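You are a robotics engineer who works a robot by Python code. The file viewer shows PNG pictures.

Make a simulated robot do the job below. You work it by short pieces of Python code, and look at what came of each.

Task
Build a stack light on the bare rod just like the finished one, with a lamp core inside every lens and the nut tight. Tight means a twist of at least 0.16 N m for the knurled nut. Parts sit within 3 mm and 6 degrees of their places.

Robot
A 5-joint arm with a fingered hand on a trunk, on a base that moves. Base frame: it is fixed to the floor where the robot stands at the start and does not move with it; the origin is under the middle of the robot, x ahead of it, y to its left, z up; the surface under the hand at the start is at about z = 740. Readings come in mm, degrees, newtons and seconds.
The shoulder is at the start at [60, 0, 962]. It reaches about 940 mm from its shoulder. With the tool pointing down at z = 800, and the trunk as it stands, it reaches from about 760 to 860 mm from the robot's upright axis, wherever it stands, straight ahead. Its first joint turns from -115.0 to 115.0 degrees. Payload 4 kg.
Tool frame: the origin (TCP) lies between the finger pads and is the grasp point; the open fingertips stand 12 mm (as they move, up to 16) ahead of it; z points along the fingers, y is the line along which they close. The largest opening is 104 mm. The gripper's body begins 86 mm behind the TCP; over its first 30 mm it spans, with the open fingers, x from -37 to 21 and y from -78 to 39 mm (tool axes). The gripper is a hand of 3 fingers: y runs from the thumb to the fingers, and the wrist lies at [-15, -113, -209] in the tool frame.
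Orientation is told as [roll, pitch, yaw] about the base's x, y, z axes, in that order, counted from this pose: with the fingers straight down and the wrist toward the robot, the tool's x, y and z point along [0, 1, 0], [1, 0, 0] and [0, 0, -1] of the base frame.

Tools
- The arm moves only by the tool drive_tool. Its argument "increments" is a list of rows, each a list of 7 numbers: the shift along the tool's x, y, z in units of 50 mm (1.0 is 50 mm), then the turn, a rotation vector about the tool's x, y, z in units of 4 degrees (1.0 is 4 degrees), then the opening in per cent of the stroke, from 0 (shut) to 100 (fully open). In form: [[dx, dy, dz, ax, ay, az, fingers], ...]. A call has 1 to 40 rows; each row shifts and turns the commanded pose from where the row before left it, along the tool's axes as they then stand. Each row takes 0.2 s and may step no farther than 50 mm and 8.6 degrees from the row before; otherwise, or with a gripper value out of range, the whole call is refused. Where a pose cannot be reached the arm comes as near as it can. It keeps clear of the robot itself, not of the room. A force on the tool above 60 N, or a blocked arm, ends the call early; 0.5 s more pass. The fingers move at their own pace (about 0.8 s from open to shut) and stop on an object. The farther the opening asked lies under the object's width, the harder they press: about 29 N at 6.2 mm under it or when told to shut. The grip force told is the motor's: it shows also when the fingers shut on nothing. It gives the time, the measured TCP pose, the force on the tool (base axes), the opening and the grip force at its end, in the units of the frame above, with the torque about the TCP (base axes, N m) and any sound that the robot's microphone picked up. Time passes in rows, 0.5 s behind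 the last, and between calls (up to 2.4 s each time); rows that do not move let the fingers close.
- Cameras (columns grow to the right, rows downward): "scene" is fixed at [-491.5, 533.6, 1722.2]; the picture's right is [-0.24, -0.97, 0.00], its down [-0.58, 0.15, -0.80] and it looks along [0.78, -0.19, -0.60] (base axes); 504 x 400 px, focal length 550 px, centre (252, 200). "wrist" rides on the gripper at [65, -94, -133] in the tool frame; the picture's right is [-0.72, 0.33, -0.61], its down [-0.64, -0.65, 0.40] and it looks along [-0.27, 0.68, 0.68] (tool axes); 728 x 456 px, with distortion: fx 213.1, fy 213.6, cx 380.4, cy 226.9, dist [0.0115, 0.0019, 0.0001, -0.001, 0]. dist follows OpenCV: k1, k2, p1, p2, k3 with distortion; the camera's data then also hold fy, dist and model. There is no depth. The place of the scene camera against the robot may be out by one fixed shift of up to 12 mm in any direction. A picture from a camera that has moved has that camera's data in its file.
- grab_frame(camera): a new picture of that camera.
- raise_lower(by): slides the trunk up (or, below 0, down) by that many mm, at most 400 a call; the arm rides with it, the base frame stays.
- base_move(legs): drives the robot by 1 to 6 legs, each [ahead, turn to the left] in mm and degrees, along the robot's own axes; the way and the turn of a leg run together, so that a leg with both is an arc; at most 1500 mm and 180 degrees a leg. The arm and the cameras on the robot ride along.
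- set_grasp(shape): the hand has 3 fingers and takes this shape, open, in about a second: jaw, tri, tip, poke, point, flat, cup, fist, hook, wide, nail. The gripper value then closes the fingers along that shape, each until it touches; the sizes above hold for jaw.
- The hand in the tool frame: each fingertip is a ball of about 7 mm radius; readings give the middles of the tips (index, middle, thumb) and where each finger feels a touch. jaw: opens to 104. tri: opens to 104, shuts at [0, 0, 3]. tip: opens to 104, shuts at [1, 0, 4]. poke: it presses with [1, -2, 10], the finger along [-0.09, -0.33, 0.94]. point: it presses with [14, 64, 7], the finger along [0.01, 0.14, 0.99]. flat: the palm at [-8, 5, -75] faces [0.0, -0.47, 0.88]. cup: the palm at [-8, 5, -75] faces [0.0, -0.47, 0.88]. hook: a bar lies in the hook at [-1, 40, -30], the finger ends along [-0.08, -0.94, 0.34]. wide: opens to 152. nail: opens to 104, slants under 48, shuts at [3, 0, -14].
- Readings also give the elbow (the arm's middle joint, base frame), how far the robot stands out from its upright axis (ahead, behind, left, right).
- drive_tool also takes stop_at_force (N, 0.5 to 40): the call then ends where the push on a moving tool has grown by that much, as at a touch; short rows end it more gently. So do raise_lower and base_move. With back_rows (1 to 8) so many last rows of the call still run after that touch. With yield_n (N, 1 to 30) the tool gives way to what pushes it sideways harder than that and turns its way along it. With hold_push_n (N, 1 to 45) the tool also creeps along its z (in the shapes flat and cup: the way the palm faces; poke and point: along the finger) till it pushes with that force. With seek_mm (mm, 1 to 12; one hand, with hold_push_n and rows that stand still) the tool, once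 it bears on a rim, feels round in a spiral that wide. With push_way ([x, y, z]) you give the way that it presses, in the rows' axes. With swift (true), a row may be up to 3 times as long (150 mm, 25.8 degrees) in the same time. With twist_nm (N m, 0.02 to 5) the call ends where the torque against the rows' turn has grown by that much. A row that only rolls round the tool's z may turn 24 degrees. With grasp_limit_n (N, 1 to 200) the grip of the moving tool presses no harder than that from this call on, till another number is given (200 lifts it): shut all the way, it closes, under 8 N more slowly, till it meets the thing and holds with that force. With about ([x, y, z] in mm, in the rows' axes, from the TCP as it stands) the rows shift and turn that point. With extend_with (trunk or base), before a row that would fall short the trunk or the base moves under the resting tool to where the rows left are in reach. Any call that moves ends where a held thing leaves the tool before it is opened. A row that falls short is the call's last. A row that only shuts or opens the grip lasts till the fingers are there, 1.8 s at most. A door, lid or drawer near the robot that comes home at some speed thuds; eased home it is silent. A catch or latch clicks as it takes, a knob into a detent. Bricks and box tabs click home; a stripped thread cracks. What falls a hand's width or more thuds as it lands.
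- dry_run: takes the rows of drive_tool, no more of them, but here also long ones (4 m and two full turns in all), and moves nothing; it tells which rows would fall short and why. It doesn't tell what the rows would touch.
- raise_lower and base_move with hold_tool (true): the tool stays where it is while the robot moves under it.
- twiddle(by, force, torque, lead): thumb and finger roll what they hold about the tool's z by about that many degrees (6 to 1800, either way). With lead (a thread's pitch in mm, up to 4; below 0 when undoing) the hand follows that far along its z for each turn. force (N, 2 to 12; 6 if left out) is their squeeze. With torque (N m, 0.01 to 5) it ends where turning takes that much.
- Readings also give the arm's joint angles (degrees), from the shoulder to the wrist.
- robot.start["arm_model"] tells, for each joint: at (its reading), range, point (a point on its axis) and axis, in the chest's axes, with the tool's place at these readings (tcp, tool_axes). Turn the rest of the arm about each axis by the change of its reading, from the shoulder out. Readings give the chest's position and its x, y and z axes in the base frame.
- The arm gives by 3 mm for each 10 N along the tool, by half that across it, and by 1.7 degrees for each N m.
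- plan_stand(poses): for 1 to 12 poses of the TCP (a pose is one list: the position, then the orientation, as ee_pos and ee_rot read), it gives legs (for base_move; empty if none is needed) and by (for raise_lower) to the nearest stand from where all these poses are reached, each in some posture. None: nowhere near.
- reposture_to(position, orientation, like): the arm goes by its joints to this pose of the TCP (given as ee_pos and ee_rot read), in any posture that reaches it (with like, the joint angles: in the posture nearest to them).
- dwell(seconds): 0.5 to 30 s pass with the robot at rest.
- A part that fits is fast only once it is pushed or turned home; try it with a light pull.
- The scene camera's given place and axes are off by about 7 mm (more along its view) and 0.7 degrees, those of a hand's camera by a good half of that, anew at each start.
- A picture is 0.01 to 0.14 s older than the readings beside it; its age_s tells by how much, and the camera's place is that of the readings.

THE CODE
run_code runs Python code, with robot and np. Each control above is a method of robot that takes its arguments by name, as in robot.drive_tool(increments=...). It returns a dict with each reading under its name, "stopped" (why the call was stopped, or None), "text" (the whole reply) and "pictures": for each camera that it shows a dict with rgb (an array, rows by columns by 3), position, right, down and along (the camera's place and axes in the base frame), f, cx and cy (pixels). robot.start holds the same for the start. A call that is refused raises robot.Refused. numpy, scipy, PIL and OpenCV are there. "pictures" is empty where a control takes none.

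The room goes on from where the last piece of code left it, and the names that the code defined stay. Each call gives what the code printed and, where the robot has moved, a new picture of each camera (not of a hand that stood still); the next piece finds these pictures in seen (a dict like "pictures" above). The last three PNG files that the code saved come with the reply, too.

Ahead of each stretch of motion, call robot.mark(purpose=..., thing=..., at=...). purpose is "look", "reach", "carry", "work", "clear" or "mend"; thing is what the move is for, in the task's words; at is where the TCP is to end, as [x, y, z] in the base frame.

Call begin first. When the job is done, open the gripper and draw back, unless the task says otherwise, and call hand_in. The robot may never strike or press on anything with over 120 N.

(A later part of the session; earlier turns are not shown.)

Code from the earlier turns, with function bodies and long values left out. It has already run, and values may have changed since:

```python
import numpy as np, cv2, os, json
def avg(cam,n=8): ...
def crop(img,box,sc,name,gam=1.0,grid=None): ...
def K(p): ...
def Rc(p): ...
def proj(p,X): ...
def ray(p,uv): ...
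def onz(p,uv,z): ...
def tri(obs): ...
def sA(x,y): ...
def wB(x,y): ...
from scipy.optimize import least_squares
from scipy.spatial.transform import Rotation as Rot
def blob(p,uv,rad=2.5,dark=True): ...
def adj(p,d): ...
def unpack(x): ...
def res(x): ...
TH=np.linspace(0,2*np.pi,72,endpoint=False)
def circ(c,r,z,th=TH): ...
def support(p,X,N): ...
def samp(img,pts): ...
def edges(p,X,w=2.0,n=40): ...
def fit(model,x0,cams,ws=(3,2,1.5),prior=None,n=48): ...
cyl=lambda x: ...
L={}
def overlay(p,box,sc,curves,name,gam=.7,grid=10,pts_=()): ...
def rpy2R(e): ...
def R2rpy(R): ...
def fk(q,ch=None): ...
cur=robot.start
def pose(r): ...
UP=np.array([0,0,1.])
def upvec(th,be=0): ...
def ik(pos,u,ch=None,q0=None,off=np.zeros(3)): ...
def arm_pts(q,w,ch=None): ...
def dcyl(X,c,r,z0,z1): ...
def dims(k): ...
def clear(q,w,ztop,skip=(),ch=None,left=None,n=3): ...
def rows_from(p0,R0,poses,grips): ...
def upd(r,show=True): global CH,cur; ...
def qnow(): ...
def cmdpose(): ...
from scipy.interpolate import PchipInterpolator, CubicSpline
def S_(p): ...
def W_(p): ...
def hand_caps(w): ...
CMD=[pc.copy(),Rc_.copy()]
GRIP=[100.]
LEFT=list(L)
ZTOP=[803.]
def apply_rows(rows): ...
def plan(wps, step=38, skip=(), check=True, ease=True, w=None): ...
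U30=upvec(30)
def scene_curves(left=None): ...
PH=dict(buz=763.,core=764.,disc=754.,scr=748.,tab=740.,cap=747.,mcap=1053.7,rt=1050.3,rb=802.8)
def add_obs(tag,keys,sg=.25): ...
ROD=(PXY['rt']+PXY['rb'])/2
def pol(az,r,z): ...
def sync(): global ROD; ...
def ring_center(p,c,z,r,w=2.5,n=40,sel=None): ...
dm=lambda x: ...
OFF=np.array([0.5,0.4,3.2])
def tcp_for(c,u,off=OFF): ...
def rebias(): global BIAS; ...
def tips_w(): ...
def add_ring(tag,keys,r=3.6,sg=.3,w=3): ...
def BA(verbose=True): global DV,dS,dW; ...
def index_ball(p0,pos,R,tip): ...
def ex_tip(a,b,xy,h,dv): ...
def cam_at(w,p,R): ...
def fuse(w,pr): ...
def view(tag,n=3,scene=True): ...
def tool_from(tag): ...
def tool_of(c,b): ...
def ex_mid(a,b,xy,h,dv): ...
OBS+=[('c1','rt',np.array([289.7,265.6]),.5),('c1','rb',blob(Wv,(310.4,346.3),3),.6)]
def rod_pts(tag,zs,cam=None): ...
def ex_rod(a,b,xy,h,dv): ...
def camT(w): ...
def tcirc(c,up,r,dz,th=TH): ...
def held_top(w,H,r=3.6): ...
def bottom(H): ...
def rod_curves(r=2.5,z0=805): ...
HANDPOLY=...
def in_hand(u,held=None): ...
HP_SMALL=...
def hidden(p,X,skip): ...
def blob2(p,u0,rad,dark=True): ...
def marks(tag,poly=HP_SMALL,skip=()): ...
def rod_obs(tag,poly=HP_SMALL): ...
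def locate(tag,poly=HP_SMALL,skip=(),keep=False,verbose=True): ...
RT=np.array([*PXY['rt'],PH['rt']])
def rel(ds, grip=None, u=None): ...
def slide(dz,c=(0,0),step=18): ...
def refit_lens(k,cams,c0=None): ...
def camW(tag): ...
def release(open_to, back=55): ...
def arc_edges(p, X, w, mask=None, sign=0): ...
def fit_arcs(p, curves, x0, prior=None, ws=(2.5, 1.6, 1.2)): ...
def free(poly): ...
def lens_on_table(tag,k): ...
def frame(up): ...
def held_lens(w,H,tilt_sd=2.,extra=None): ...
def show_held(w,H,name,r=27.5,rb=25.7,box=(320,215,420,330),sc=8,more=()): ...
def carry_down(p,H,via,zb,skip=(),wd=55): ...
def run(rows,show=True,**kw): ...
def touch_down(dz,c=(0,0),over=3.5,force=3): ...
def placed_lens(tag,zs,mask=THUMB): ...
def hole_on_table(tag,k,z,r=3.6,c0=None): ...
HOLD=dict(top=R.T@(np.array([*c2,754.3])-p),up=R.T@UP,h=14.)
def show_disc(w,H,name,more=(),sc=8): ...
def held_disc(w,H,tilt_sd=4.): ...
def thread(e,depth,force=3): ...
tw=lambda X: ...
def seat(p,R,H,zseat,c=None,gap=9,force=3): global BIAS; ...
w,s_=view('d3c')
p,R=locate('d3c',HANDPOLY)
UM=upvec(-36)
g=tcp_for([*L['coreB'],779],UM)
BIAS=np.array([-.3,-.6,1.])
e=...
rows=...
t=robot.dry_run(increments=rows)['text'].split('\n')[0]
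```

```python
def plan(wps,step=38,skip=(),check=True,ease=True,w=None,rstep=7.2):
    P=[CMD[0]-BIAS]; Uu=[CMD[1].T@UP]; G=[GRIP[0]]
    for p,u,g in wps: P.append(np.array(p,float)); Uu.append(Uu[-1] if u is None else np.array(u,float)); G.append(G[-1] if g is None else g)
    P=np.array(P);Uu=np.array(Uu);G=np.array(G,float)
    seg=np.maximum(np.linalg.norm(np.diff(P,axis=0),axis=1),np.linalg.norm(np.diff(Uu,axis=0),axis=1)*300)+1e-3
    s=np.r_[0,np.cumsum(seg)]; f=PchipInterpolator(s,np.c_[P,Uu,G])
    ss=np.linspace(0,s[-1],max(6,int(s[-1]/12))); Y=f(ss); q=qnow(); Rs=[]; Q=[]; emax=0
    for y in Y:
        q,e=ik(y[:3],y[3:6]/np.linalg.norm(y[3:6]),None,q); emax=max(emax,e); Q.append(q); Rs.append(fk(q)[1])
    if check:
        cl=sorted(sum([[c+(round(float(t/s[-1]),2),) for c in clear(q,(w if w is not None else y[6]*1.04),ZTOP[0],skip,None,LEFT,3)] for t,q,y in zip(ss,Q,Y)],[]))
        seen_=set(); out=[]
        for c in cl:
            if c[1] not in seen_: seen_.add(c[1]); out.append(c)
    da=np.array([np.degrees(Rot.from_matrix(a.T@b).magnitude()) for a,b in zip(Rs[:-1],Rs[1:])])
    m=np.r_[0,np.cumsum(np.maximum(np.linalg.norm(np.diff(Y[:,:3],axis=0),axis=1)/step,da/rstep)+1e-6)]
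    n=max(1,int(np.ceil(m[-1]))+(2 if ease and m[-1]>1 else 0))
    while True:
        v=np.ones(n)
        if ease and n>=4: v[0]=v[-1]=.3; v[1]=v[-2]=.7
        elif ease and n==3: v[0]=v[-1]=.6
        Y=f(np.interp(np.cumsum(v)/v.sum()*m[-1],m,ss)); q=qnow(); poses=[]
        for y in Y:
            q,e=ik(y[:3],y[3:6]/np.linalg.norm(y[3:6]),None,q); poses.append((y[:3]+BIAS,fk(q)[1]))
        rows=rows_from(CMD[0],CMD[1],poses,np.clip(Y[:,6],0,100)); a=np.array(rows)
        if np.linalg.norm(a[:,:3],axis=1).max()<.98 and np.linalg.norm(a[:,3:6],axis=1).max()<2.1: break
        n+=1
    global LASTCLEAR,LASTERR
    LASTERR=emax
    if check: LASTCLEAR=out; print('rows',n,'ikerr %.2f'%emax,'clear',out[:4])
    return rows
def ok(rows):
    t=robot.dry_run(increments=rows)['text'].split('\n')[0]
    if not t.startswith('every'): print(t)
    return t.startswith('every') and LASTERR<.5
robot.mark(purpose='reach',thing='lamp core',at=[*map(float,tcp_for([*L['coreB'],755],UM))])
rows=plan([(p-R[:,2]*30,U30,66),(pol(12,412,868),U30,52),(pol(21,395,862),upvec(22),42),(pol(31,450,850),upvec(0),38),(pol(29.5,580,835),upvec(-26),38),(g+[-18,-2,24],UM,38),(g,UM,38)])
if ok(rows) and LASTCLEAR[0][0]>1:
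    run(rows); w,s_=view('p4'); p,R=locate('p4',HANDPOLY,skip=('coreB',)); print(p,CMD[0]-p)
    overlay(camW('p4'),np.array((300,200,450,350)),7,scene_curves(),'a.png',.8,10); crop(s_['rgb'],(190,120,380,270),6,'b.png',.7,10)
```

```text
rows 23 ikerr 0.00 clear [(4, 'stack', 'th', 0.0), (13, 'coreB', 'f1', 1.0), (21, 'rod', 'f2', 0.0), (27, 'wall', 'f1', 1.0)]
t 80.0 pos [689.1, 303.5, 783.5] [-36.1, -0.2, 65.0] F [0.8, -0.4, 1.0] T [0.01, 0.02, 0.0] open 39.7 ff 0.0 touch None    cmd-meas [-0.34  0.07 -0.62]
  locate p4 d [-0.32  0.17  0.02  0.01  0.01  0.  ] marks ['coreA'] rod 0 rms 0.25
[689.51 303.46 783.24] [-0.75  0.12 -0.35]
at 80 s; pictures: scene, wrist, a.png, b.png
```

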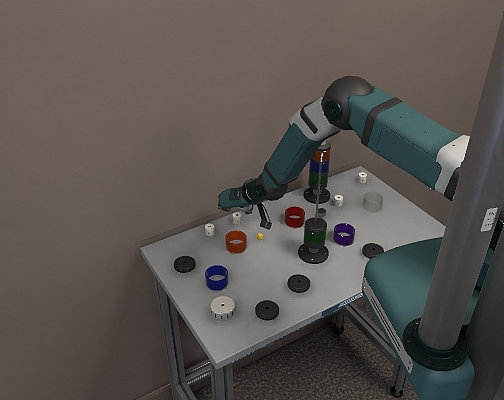

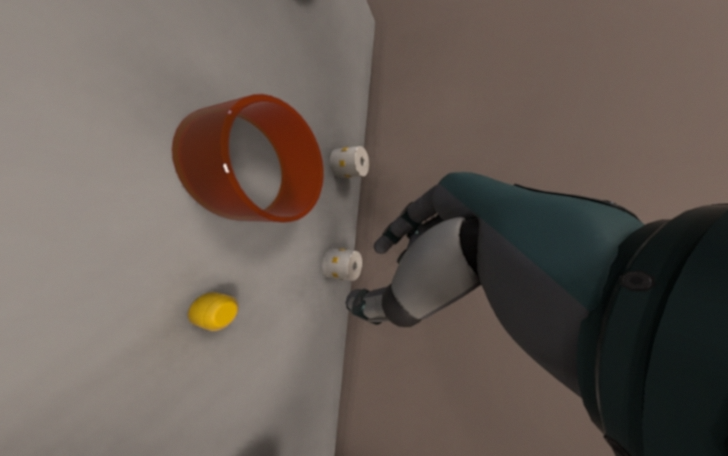

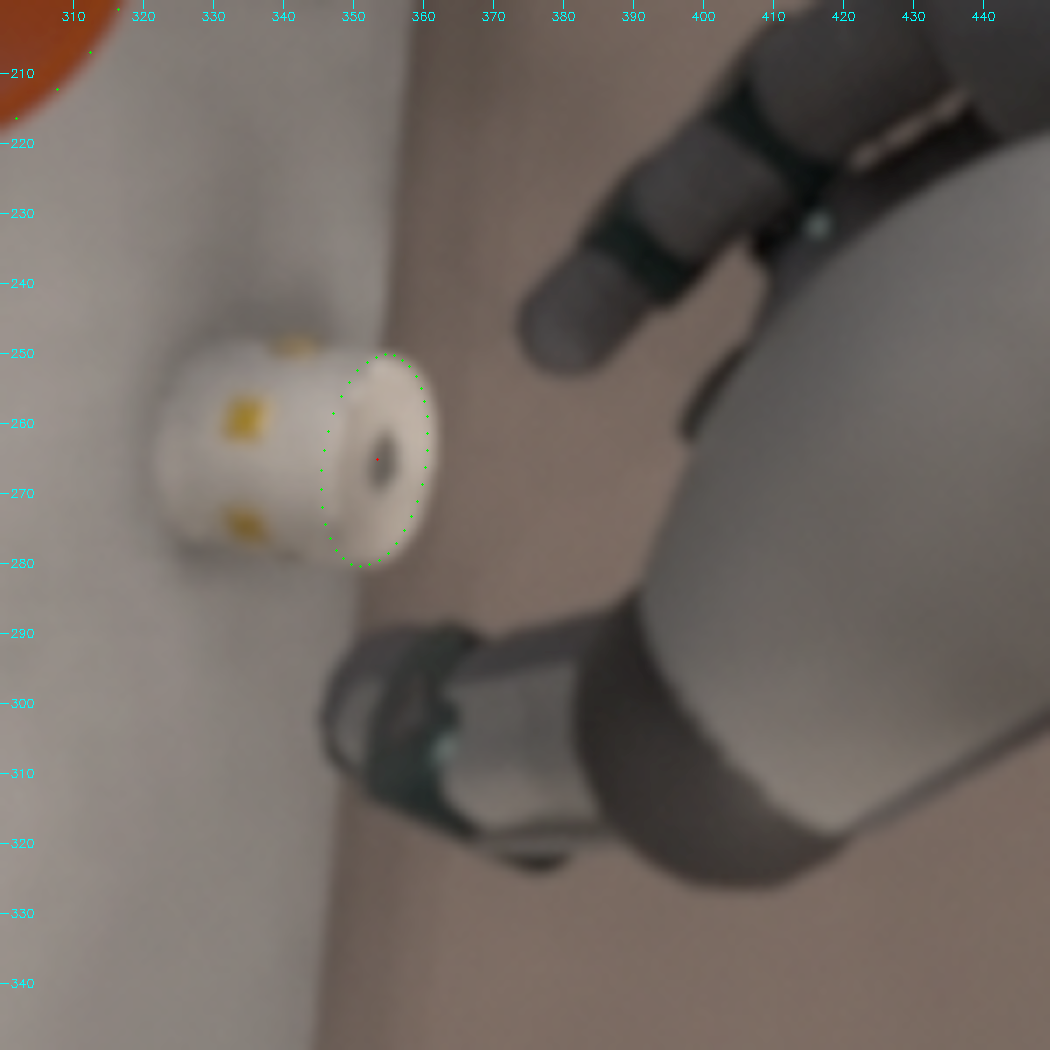

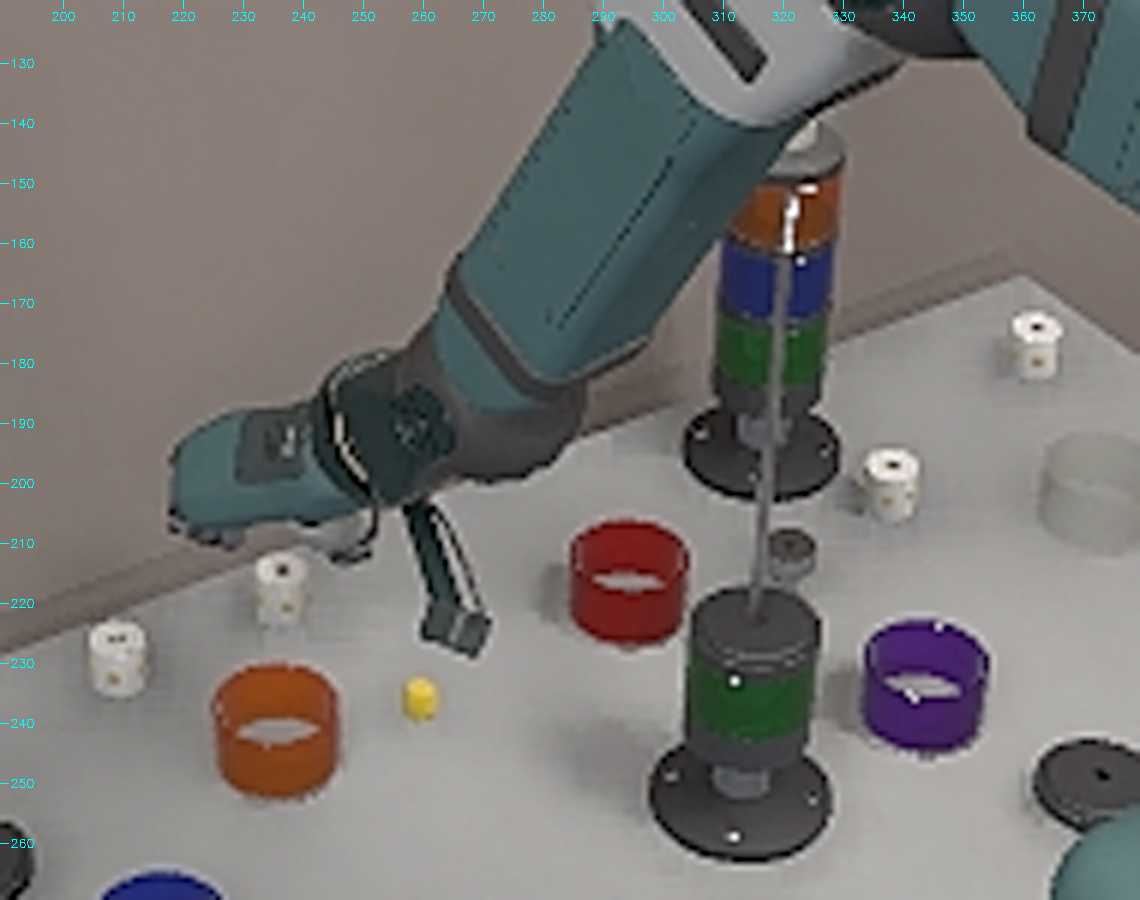

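```python
c=camW('p4')
for k in ('coreA','coreB'):
    u0=proj(c,[*PXY[k],PH['core']])[0]; x,e,u=ring_center(c,onz(c,blob2(c,u0,4),PH['core']),PH['core'],3.6,1.5); print(k,x,e,u-u0); OBS.append(('p4',k,u,.3))
for t in ('d3a','d3b','l1','d3c'): locate(t,HANDPOLY,keep=True,verbose=False)
OBS[:]=[o for o in OBS if not (o[1]=='d1' and o[0] in('d3a','d3b','d3c'))]
BA(); sync(); p,R=tool_from('p4')
x,e=fit(lambda x:np.r_[circ(x[:2],x[2],740),circ(x[:2],x[2],740+x[3]-2),circ(x[:2],x[2]-1.5,740+x[3])],[*L['cap'],5.6,13],[camW('p4'),camW('p3'),camW('c4')],(3,2,1.5)); print('cap',x,e); CAPFIT=x
BIAS=CMD[0]-p
g=tcp_for([*L['coreB'],754.5],UM)
rows=plan([(g,UM,None)],step=11,skip=('coreB',))+[[0,0,0,0,0,0,0]]
run(rows,grasp_limit_n=12)
w,s_=view('g4'); p,R=locate('g4',HANDPOLY,skip=('coreB',)); print(p,CMD[0]-p,cur['fingertips'])
overlay(camW('g4'),np.array((320,215,430,325)),9,scene_curves()+[(circ(L['coreB'],12.5,740),(0,255,255))],'a.png',.8,10)
overlay(camW('p4'),np.array((175,280,255,345)),10,[(circ(x[:2],x[2],740),(0,255,0)),(circ(x[:2],x[2]-1.5,740+x[3]),(255,0,0))],'b.png',1,10);
```

```text
coreA [659.67 387.16   3.29] 0.16651215615539172 [ 0.1  -0.06]
coreB [690.92 303.77   3.3 ] 0.05478786004647418 [0.15 0.27]
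cost 29.5 n 108 dS [-3.85  1.    7.57  0.24  0.66  0.1 ] dW [ 2.07  0.56  1.41  0.05  0.2  -0.3 ] sd [0.48 0.38 0.84 0.07 0.07 0.08]
{'buz': 762.6, 'core': 765.0, 'disc': 754.8, 'scr': 749.6, 'tab': 739.5, 'cap': 748.0, 'mcap': 1051.9, 'rt': 1049.4, 'rb': 804.1} sd rt [0.71 0.4 ] 1.16
{'coreA': [659.4, 387.1], 'coreB': [690.6, 304.0], 'coreC': [433.9, 134.5], 'coreD': [699.0, 0.4], 'coreE': [793.2, -112.9], 'd1': [497.9, 254.9], 'd2': [413.0, 209.5], 'd3': [478.4, -13.4], 's1': [485.3, 152.1], 's2': [498.5, 110.4], 'cor': [877.3, -143.3], 'cap': [606.1, 259.3], 'mcap': [751.9, 47.0], 'rt': [514.4, 137.9], 'rb': [514.0, 138.1], 'd4': [348.4, 306.2], 'd5': [546.9, 470.8], 'buz': [375.2, 405.5], 'coreC2': [369.1, 138.2], 'h1': [369.3, 137.8]}
S0 rms 0.18  []
W0 rms 0.15 [ 0.07  0.   -0.32 -0.02  0.01 -0.02] []
in1 rms 0.25 [-0.36 -0.28  0.2   0.01  0.02  0.01] []
in2 rms 0.24 [ 0.05  0.3  -0.32  0.01  0.05  0.  ] []
S2 rms 0.10  []
in3 rms 0.19 [ 0.35  0.08 -0.09  0.01 -0.03  0.04] []
g1 rms 0.15 [-0.19 -0.35 -0.1   0.    0.01 -0.03] []
c1 rms 0.17 [ 0.15  0.05  0.11 -0.03  0.04 -0.  ] []
c2 rms 0.13 [ 0.17 -0.27 -0.19 -0.02  0.01 -0.02] []
l1 rms 0.10 [ 0.1   0.06  0.23  0.01 -0.03 -0.02] []
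d3a rms 0.07 [ 0.04 -0.04  0.3  -0.02 -0.01  0.02] []
d3b rms 0.12 [ 0.09  0.23  0.07  0.02 -0.03  0.  ] []
d3c rms 0.05 [-0.45  0.13 -0.06  0.03 -0.02  0.01] []
p4 rms 0.04 [-0.12  0.04  0.07  0.    0.    0.  ] []
cap [607.5  258.96   7.24  12.2 ] 0.2814936100632792
rows 5 ikerr 0.00 clear [(27, 'wall', 'f1', 0.0), (28, 'rod', 'fore', 0.0), (29, 'coreA', 'f1', 1.0)]
t 83.0 pos [688.4, 303.6, 755.4] [-36.1, -0.3, 65.1] F [-0.5, -0.4, 0.2] T [0.04, 0.02, 0.0] open 19.1 ff 11.7 touch [[-0.1, 10.2, 4.2], None, [-0.4, -13.7, 3.1]]    cmd-meas [-0.16  0.56  1.44]
  locate g4 d [0. 0. 0. 0. 0. 0.] marks [] rod 0 rms 0.00
[688.45 303.42 755.61] [-0.2   0.74  1.23] [[-0.5, 14.7, 4.6], [-8.5, -2.9, -52.8], [-0.2, -18.0, 2.1]]
at 83 s; pictures: scene, wrist, a.png, b.png
```

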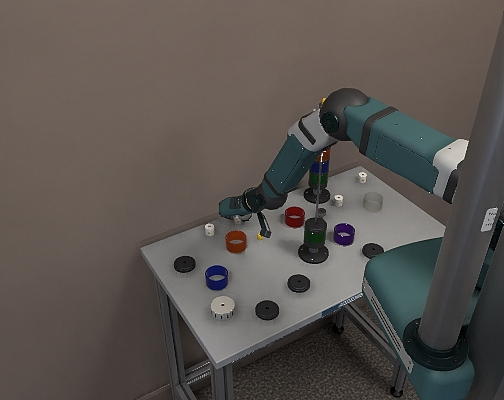

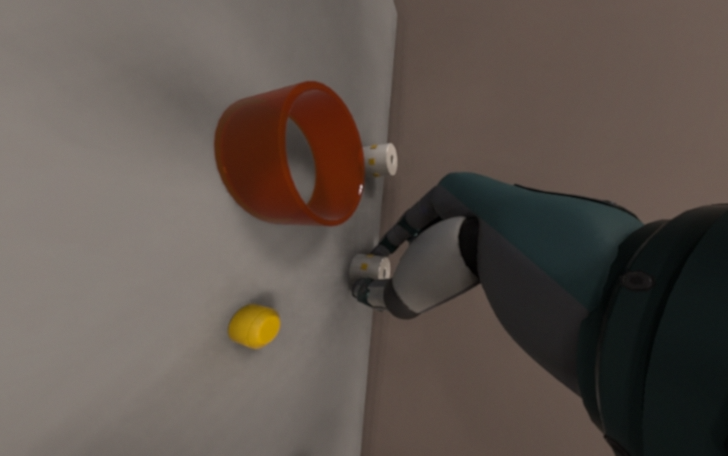

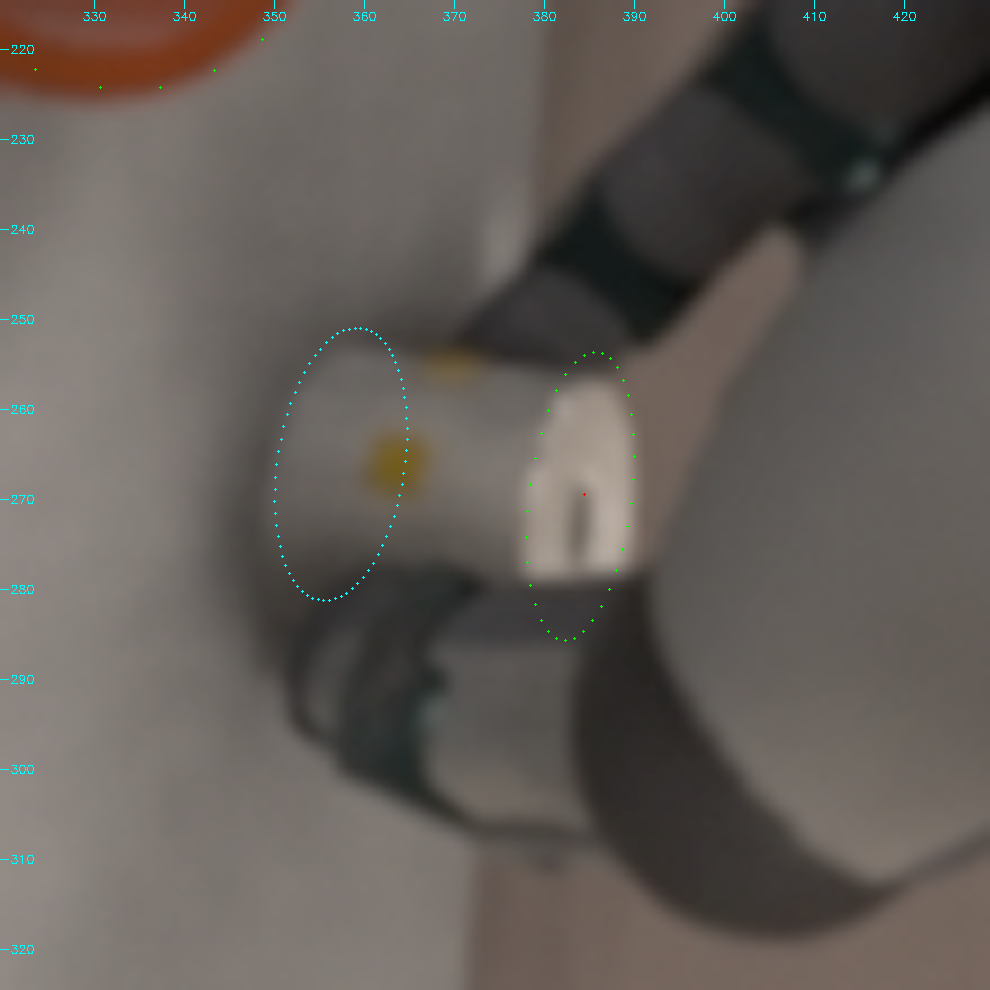

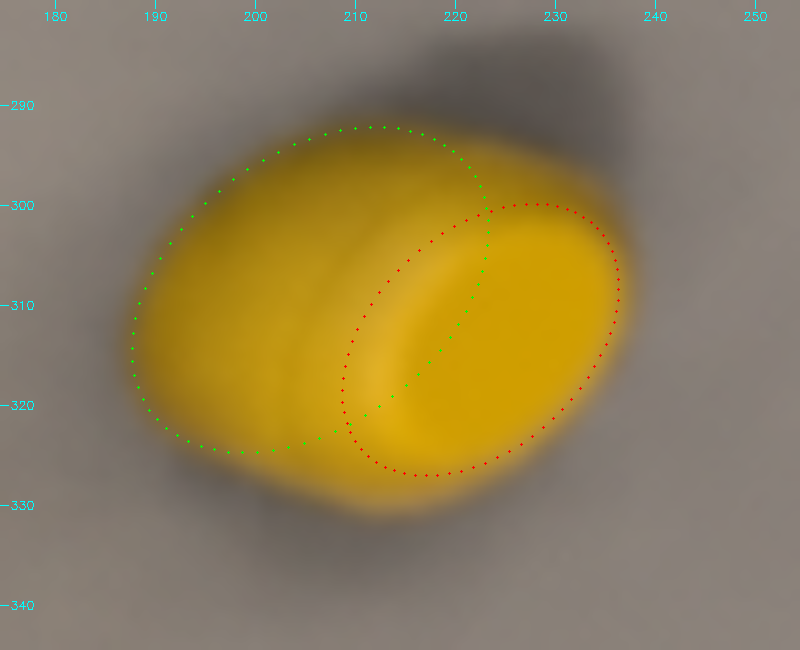

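```python
def tmid(): 
    t=cur['touch']; return (np.array(t[0])+np.array(t[2]))/2
def held_core_side(w,H,ymid):
    # seen from the side: the hole's pixel gives one direction, the two touches the other
    c=camT(w); up=H['up']; e1,e2=frame(up); u0=proj(c,H['top'])[0]; ub=blob2(c,u0,4.5)
    def r(x):
        t=H['top']+e1*x[0]+e2*x[1]+up*x[2]; return np.r_[(proj(c,t)[0]-ub)/.3,(t[1]-ymid)/.4,x[0]/1.,x[2]/.7]
    o=least_squares(r,np.zeros(3)); x=o.x; print('  held core',x,'hole px',ub,'res',o.fun); return dict(H,top=H['top']+e1*x[0]+e2*x[1]+up*x[2])
top=R.T@(np.array([*L['coreB'],764.8])-p); print(top); top[1]=tmid()[1]
HOLD=dict(top=top,up=R.T@UP,h=24.); HOLD=held_core_side(w,HOLD,tmid()[1]); print(HOLD)
LEFT.remove('coreB'); RT=np.array([*PXY['rt'],1049.8])
robot.mark(purpose='carry',thing='lamp core',at=[*map(float,tcp_for([*ROD,842],HOLD['up'],bottom(HOLD)))])
BIAS=np.array([-.4,-.7,0.])
g=tcp_for(RT+[0,0,6],HOLD['up'],bottom(HOLD))
rows=plan([(p+[-3,0,30],HOLD['up'],None),(pol(27,640,960),None,None),(g+[35,60,26],None,None),(g+[2,5,17],None,None),(g,None,None)],w=25)
def show_core(w,H,name,more=(),box=(325,235,410,310),sc=10):
    t,up=H['top'],H['up']
    return overlay(camT(w),np.array(box),sc,[(tcirc(t,up,12.6,0),(0,255,0)),(tcirc(t,up,12.6,-H['h']),(0,255,255)),(tcirc(t,up,3.6,0,TH[::4]),(255,0,0)),(tcirc(t,up,3.6,-H['h'],TH[::4]),(255,128,0))]+list(more),name,.8,10)
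def rod_in_tool(p,R,z0=960):
    return [((circ(ROD,2.5,RT[2],TH[::4])-p)@R,(255,0,255)),((np.c_[np.tile(ROD,(25,1)),np.linspace(z0,RT[2],25)]-p)@R,(255,255,0))]
if ok(rows) and LASTCLEAR[0][0]>5:
    run(rows); w,s_=view('c5'); p,R=locate('c5',HP_SMALL); print(p,CMD[0]-p)
    H2=held_core_side(w,HOLD,tmid()[1]); print('bottom-tip',p+R@bottom(H2)-RT,'axis',R@H2['up'])
    show_core(w,H2,'a.png',rod_in_tool(p,R),(290,230,410,310)); overlay(S_(s_),np.array((300,125,350,175)),16,[(tcirc(H2['top'],H2['up'],12.6,-24)@R.T+p,(0,255,255)),(tcirc(H2['top'],H2['up'],12.6,0)@R.T+p,(0,255,0))]+rod_curves(),'b.png',.8,10)
```

```text
[-6.76  1.45 -6.44]
  held core [ 0.92 -0.29 -0.36] hole px [383.71 273.9 ] res [ 0.25 -0.43 -0.73  0.92 -0.51]
{'top': array([-7.29, -2.04, -5.61]), 'up': array([-0.59,  0.  , -0.81]), 'h': 24.0}
rows 15 ikerr 0.00 clear [(15, 'rod', 'th', 1.0), (28, 'coreA', 'f1', 0.0), (32, 'wall', 'f1', 0.0), (53, 'orange', 'th', 0.08)]
t 86.5 pos [510.4, 140.2, 1072.1] [-35.9, -0.2, 57.1] F [-0.2, -0.2, 0.0] T [-0.02, 0.01, 0.0] open 18.7 ff 12.4 touch [[-0.4, 9.5, 4.4], None, [-0.1, -13.5, 3.6]]    cmd-meas [ 2.52  0.15 -1.12]
  landmark off: coreE [3.78 3.1 ]
  locate c5 d [-0.04 -0.37 -0.12 -0.02 -0.   -0.02] marks ['coreA', 'coreD', 'd2', 'd3', 'd5', 's1', 's2'] rod 6 rms 0.57
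[ 510.12  140.57 1071.38] [ 2.8  -0.22 -0.4 ]
  held core [10.23 -1.96  2.89] hole px [389.38 285.29] res [-0.89 -3.86 -4.97 10.23  4.13]
bottom-tip [ 4.3  -7.64  9.24] axis [ 0. -0.  1.]
at 86 s; pictures: scene, wrist, a.png, b.png
```

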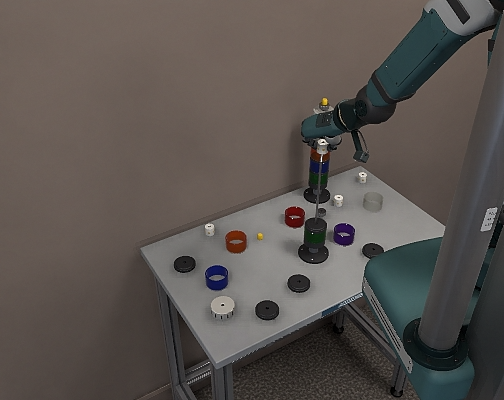

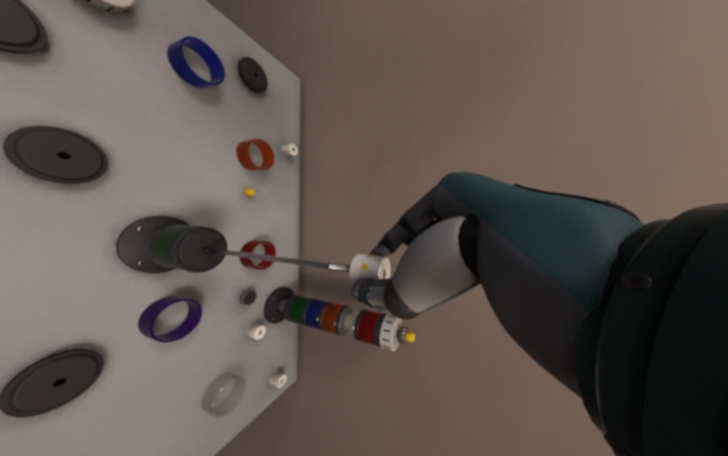

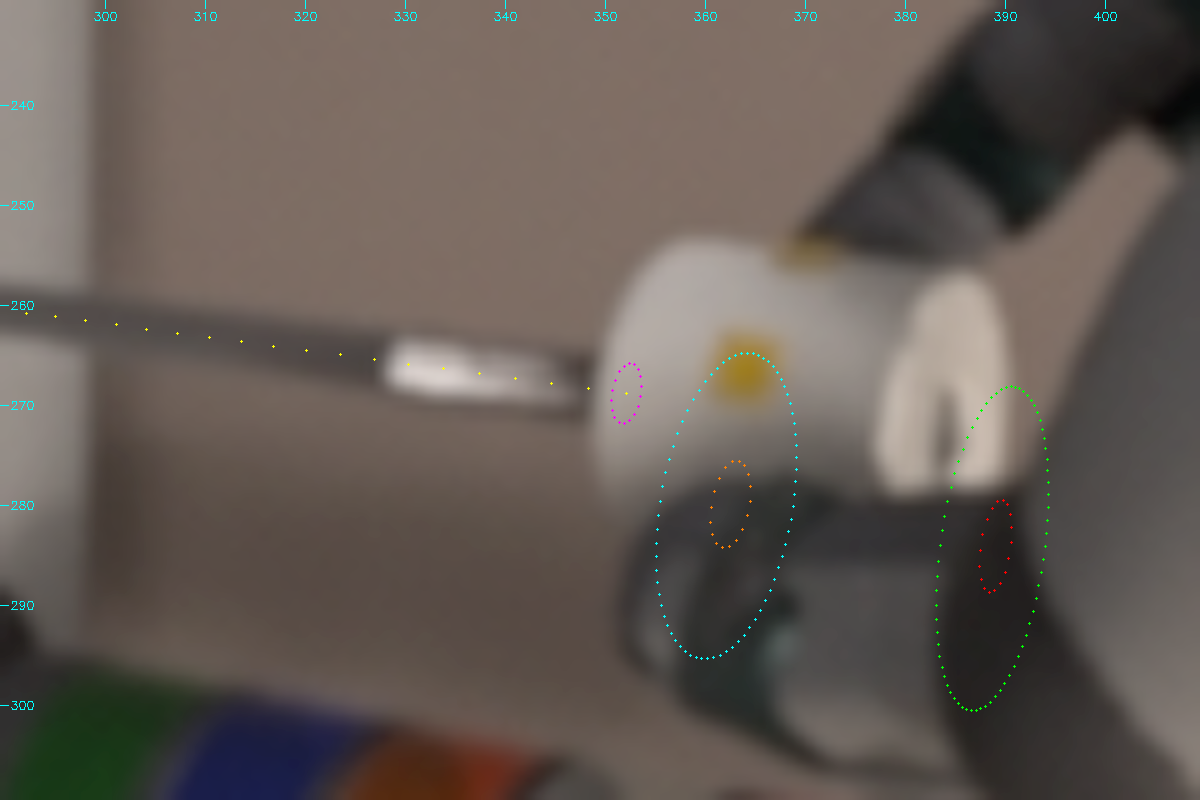

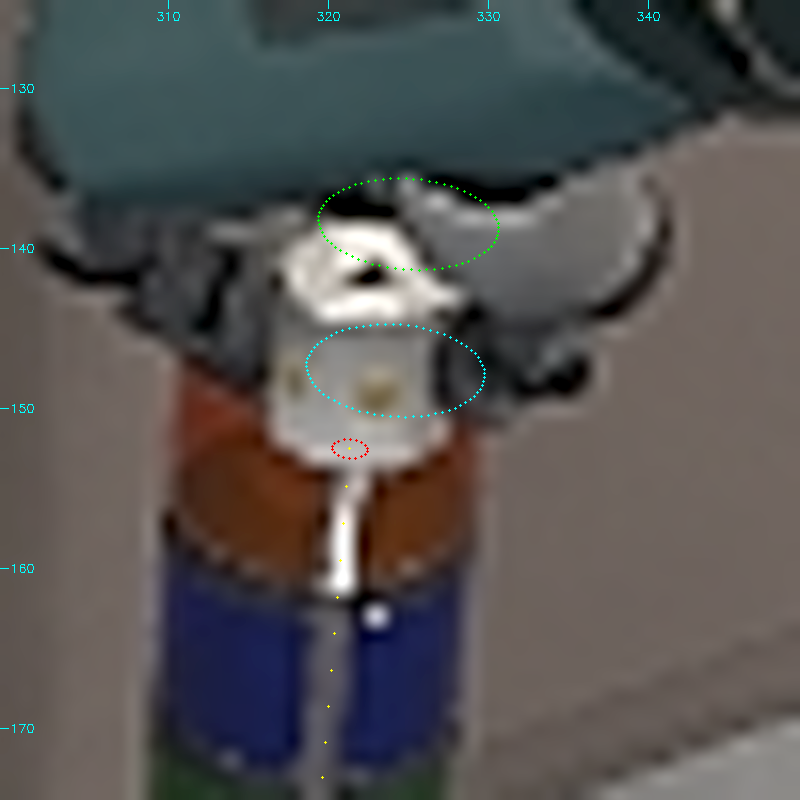

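```python
def held_core_sil(w,H,ymid,sd=(1.,.7,.6,2,1)):
    c=camT(w); up0=H['up']; e1,e2=frame(up0); mid0=H['top']-up0*10
    def get(x):
        up=up0+e1*np.radians(x[3])+e2*np.radians(x[4]); up/=np.linalg.norm(up)
        return mid0+e1*x[0]+e2*x[1]+up0*x[2]+up*10,up
    def cv_(x):
        t,up=get(x); T=tcirc(t,up,12.5,0); B=tcirc(t,up,12.5,-H['h']); uB=proj(c,B); uT=proj(c,T); Hh=tcirc(t,up,3.5,0,TH[::2]); uH=proj(c,Hh)
        mB=(uB[:,0]<uB[:,0].mean()+1)&(uB[:,1]<274)
        return [(T,lambda i,e:uT[i,1]<276,-1),(B,lambda i,e:mB[i],-1),(Hh,lambda i,e:uH[i,1]<276,1)]
    x,e,n=fit_arcs(c,cv_,np.zeros(5),lambda x:np.r_[x/np.array(sd),((mid0+e2*x[1])[1]-ymid)/.4]*1.5,(1.6,1.2))
    t,up=get(x); print('  held core',x,'e %.2f'%e,n); return dict(H,top=t,up=up)
H2=held_core_sil(w,HOLD,tmid()[1])
print('bottom-tip old',p+R@bottom(HOLD)-RT,'new',p+R@bottom(H2)-RT,'axis',R@H2['up'])
show_core(w,H2,'a.png',rod_in_tool(p,R),(290,230,410,310)); overlay(S_(s_),np.array((300,125,350,175)),16,[(tcirc(H2['top'],H2['up'],12.6,-24)@R.T+p,(0,255,255)),(tcirc(H2['top'],H2['up'],12.6,0)@R.T+p,(0,255,0))]+rod_curves(),'b.png',.8,10);
```

```text
held core [-1.37 -0.05  0.59 -0.64 -1.29] e 0.09 [40, 20, 26]
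bottom-tip old [-3.22 -0.43  6.38] new [-4.1   0.45  6.98] axis [-0.02 -0.02  1.  ]
at 86 s; pictures: a.png, b.png
```

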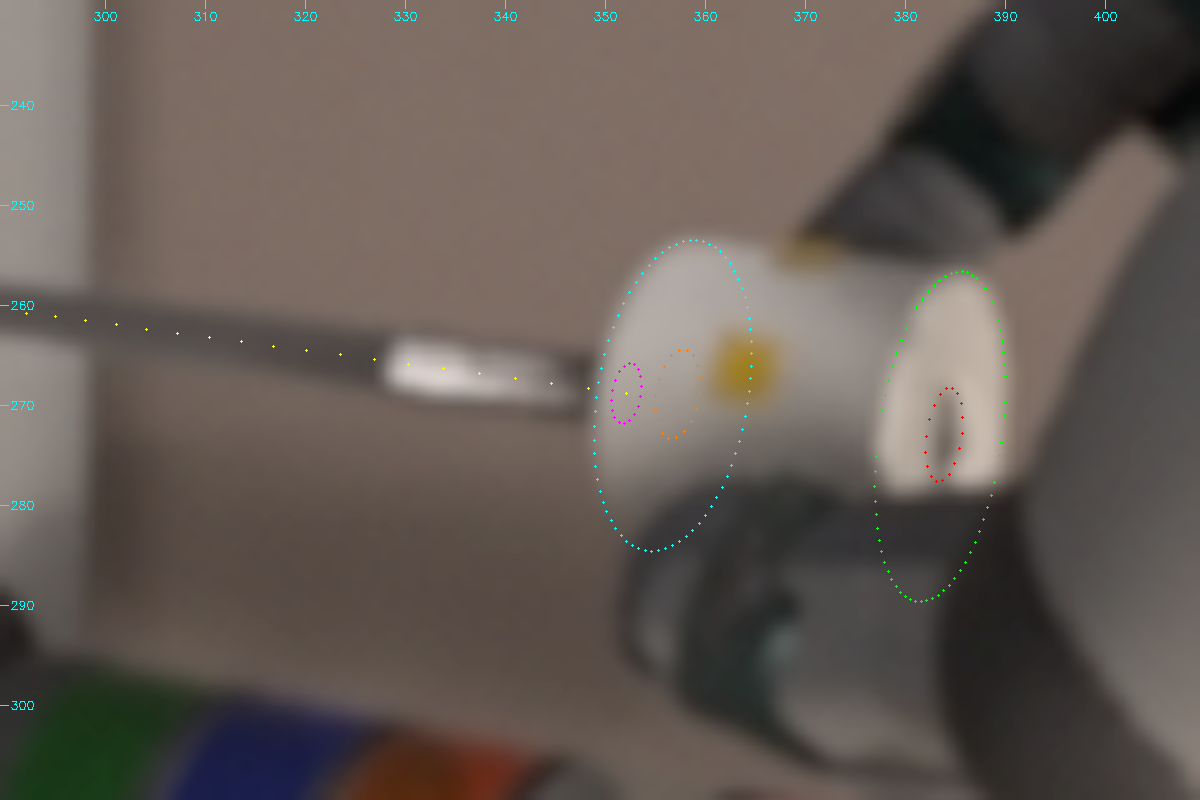

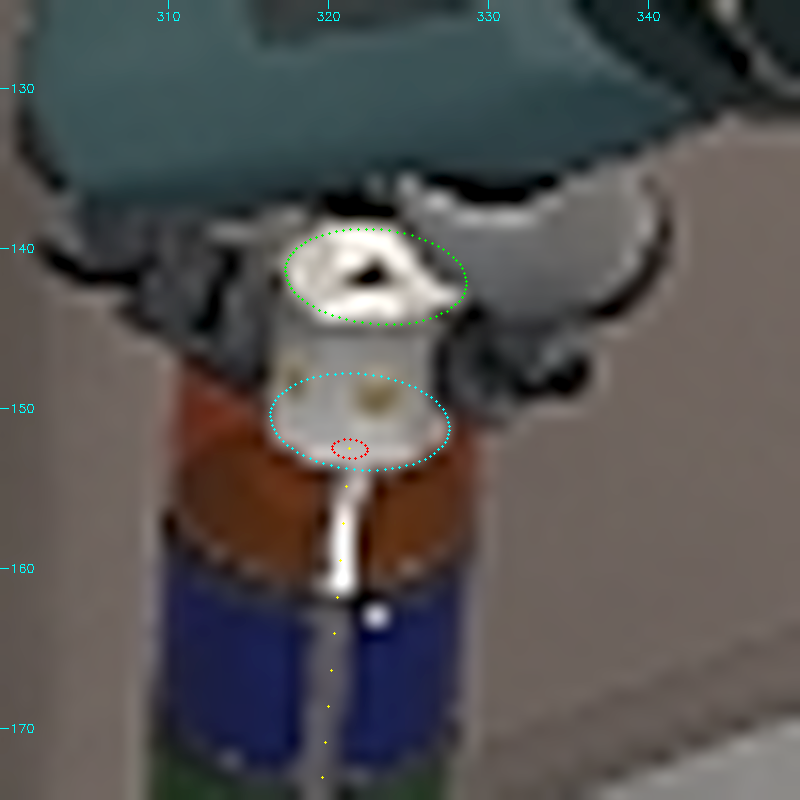

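```python
HOLD=dict(HOLD,top=(HOLD['top']+H2['top'])/2,up=(HOLD['up']+H2['up'])/np.linalg.norm(HOLD['up']+H2['up']))
e=p+R@bottom(HOLD)-RT; print(e)
BIAS=CMD[0]-p
c=np.array([-e[0]-1.2,-e[1],0])
run(rel([c*.6-[0,0,1],c-[0,0,2.7],c-[0,0,3.8]]))
w,s_=view('c6'); p,R=locate('c6',HP_SMALL); print(p,CMD[0]-p)
e=p+R@bottom(HOLD)-RT; print(e)
show_core(w,HOLD,'a.png',rod_in_tool(p,R),(290,230,410,310));
```

```text
[-3.66  0.01  6.68]
t 87.4 pos [514.5, 141.2, 1068.4] [-35.8, -0.3, 57.0] F [0.2, -0.7, -0.4] T [0.04, 0.0, 0.01] open 18.7 ff 12.0 touch [[0.6, 10.4, 4.4], None, [-0.3, -13.3, 3.6]]    cmd-meas [ 0.88 -0.86 -1.22]
  locate c6 d [ 0.13 -0.03  0.66  0.03 -0.07 -0.02] marks ['coreA', 'coreD', 'coreE', 'd2', 'd3', 'd5', 's1', 's2'] rod 5 rms 0.76
[ 515.25  140.75 1068.41] [ 0.13 -0.41 -1.23]
[1.48 0.18 3.71]
at 87 s; pictures: scene, wrist, a.png
```

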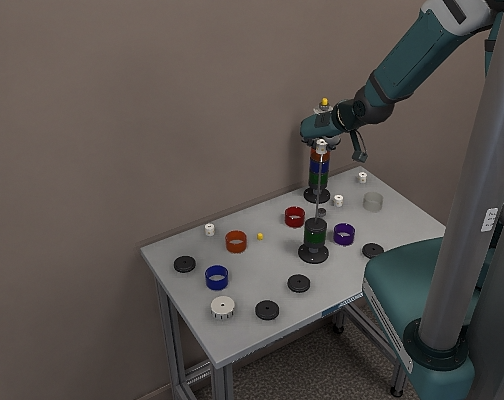

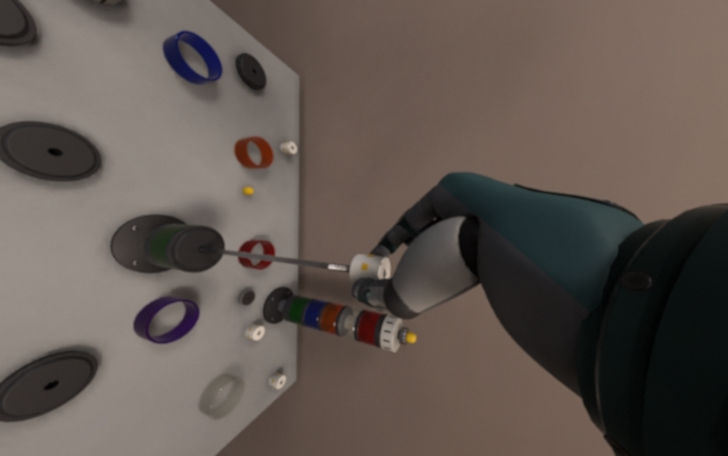

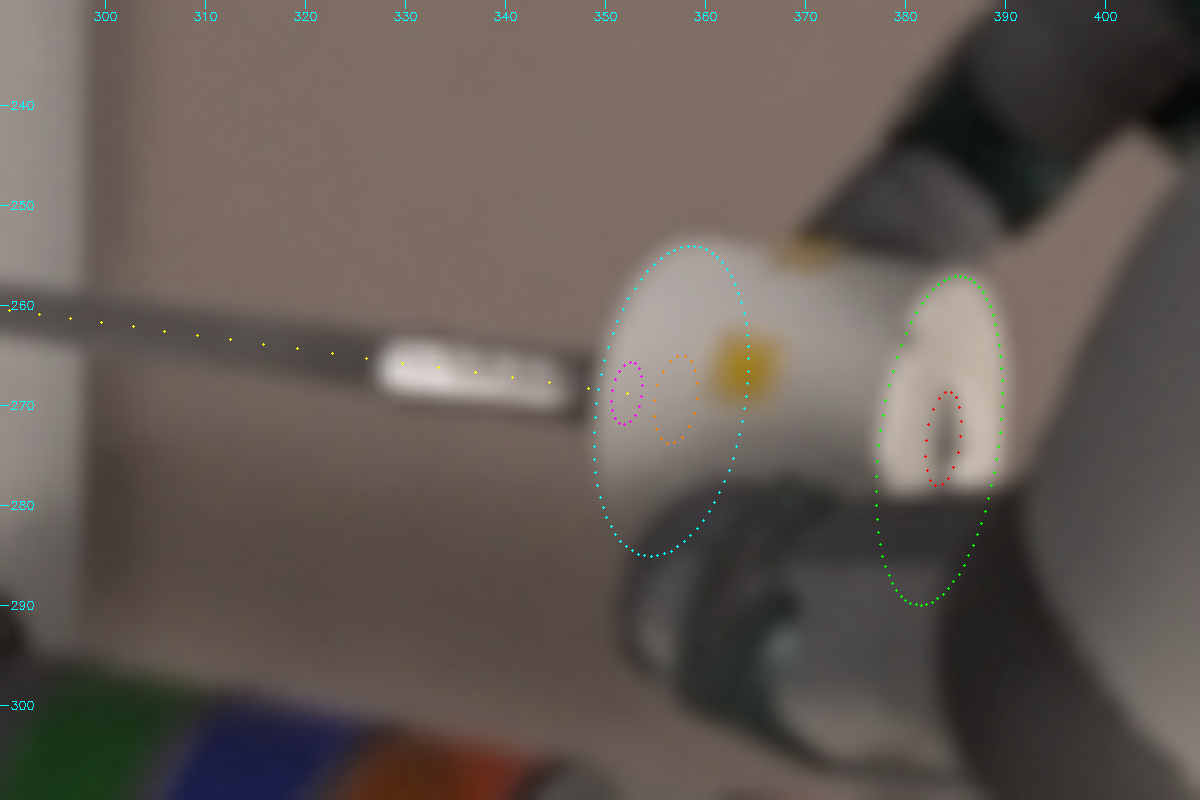

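```python
BIAS=CMD[0]-p
r=thread(np.array([1.5,.2,3.7]),16)
w,s_=view('c7'); p,R=locate('c7',HP_SMALL); print(p,CMD[0]-p)
e=p+R@bottom(HOLD)-RT; print(e)
show_core(w,HOLD,'a.png',rod_in_tool(p,R),(290,230,410,310));
```

```text
t 89.1 pos [514.8, 140.0, 1045.6] [-35.9, -0.3, 57.0] F [-0.5, 0.5, 0.3] T [0.02, 0.02, 0.01] open 18.7 ff 12.1 touch [[0.0, 11.2, 3.9], None, [0.1, -13.1, 2.4]]    cmd-meas [-0.92  0.14  0.08]
  landmark off: coreE [6.26 4.63]
  locate c7 d [-0.03  0.06 -0.33  0.05  0.01 -0.  ] marks ['coreA', 'coreD', 'd2', 'd3', 'd5', 's1', 's2'] rod 6 rms 0.49
[ 514.32  139.25 1045.09] [-0.44  0.89  0.59]
[  0.54  -1.33 -19.6 ]
at 89 s; pictures: scene, wrist, a.png
```

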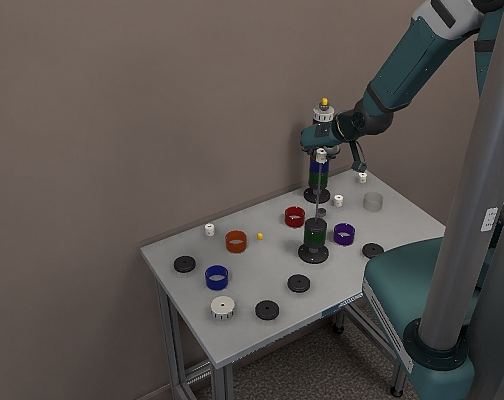

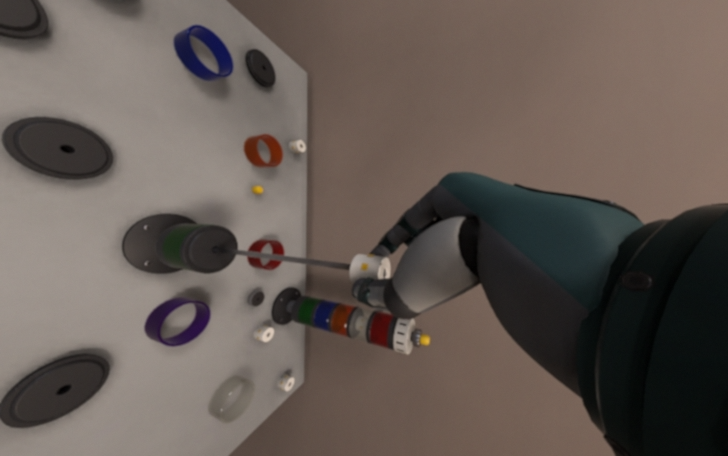

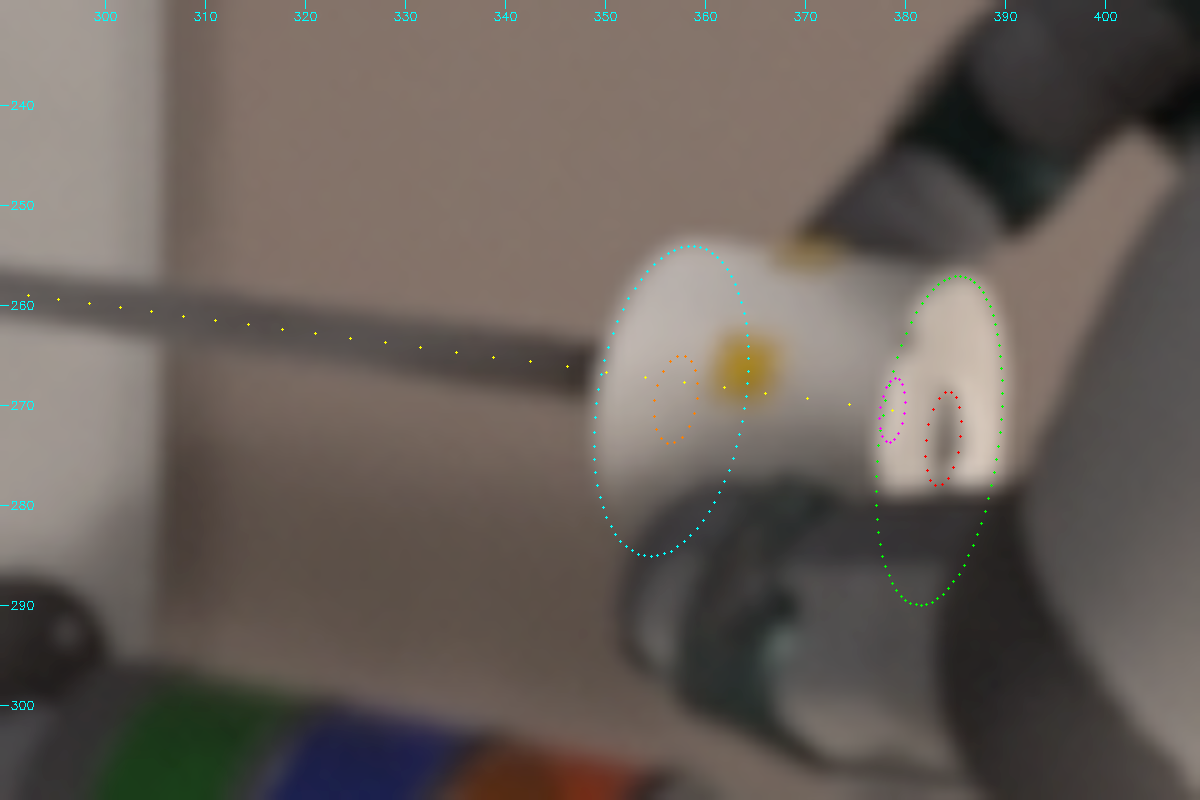

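```python
for z in (1000,950,900,858):
    q,_=ik([*p[:2],z],HOLD['up']); print(z,clear(q,25,842,('stack',),None,LEFT,2))
seat(p,R,HOLD,841.8,c=np.array([-.6,.6]))
w,s_=view('c8'); p,R=locate('c8',HP_SMALL); print(p,CMD[0]-p,'bottom',p+R@bottom(HOLD))
show_core(w,HOLD,'a.png',rod_in_tool(p,R,880),(290,220,430,320),8); crop(s_['rgb'],(280,180,370,270),10,'b.png',.7,10);
```

```text
1000 [(7, 'rod', 'f2'), (213, 'model', 'f1')]
950 [(7, 'rod', 'f2'), (181, 'purple', 'th')]
900 [(7, 'rod', 'f2'), (135, 'purple', 'th')]
858 [(7, 'rod', 'f2'), (99, 'flange', 'f1')]
  slid [514.0, 140.1, 865.8] [0.0, -0.2, -0.9]
t 93.3 pos [514.7, 140.1, 858.3] [-35.9, -0.3, 57.1] F [0.3, 0.2, 1.0] T [0.02, 0.0, -0.03] open 18.1 ff 11.6 touch [[-0.9, 11.4, 4.0], None, [-0.4, -12.9, 3.0]] | STOP: stopped in row 5: the force on the tool changed by as much as was aske  cmd-meas [-1.87  0.37  0.08]
  landmark off: coreA [4.8  3.07]
  landmark off: coreD [16.48 -2.48]
  locate c8 d [ 0.67 -1.14  0.15  0.   -0.03 -0.05] marks ['d2', 'd5', 's1', 's2'] rod 0 rms 0.47
[514.49 140.75 858.28] [-1.66 -0.28  0.1 ] bottom [515.09 138.08 843.38]
at 93 s; pictures: scene, wrist, a.png, b.png
```

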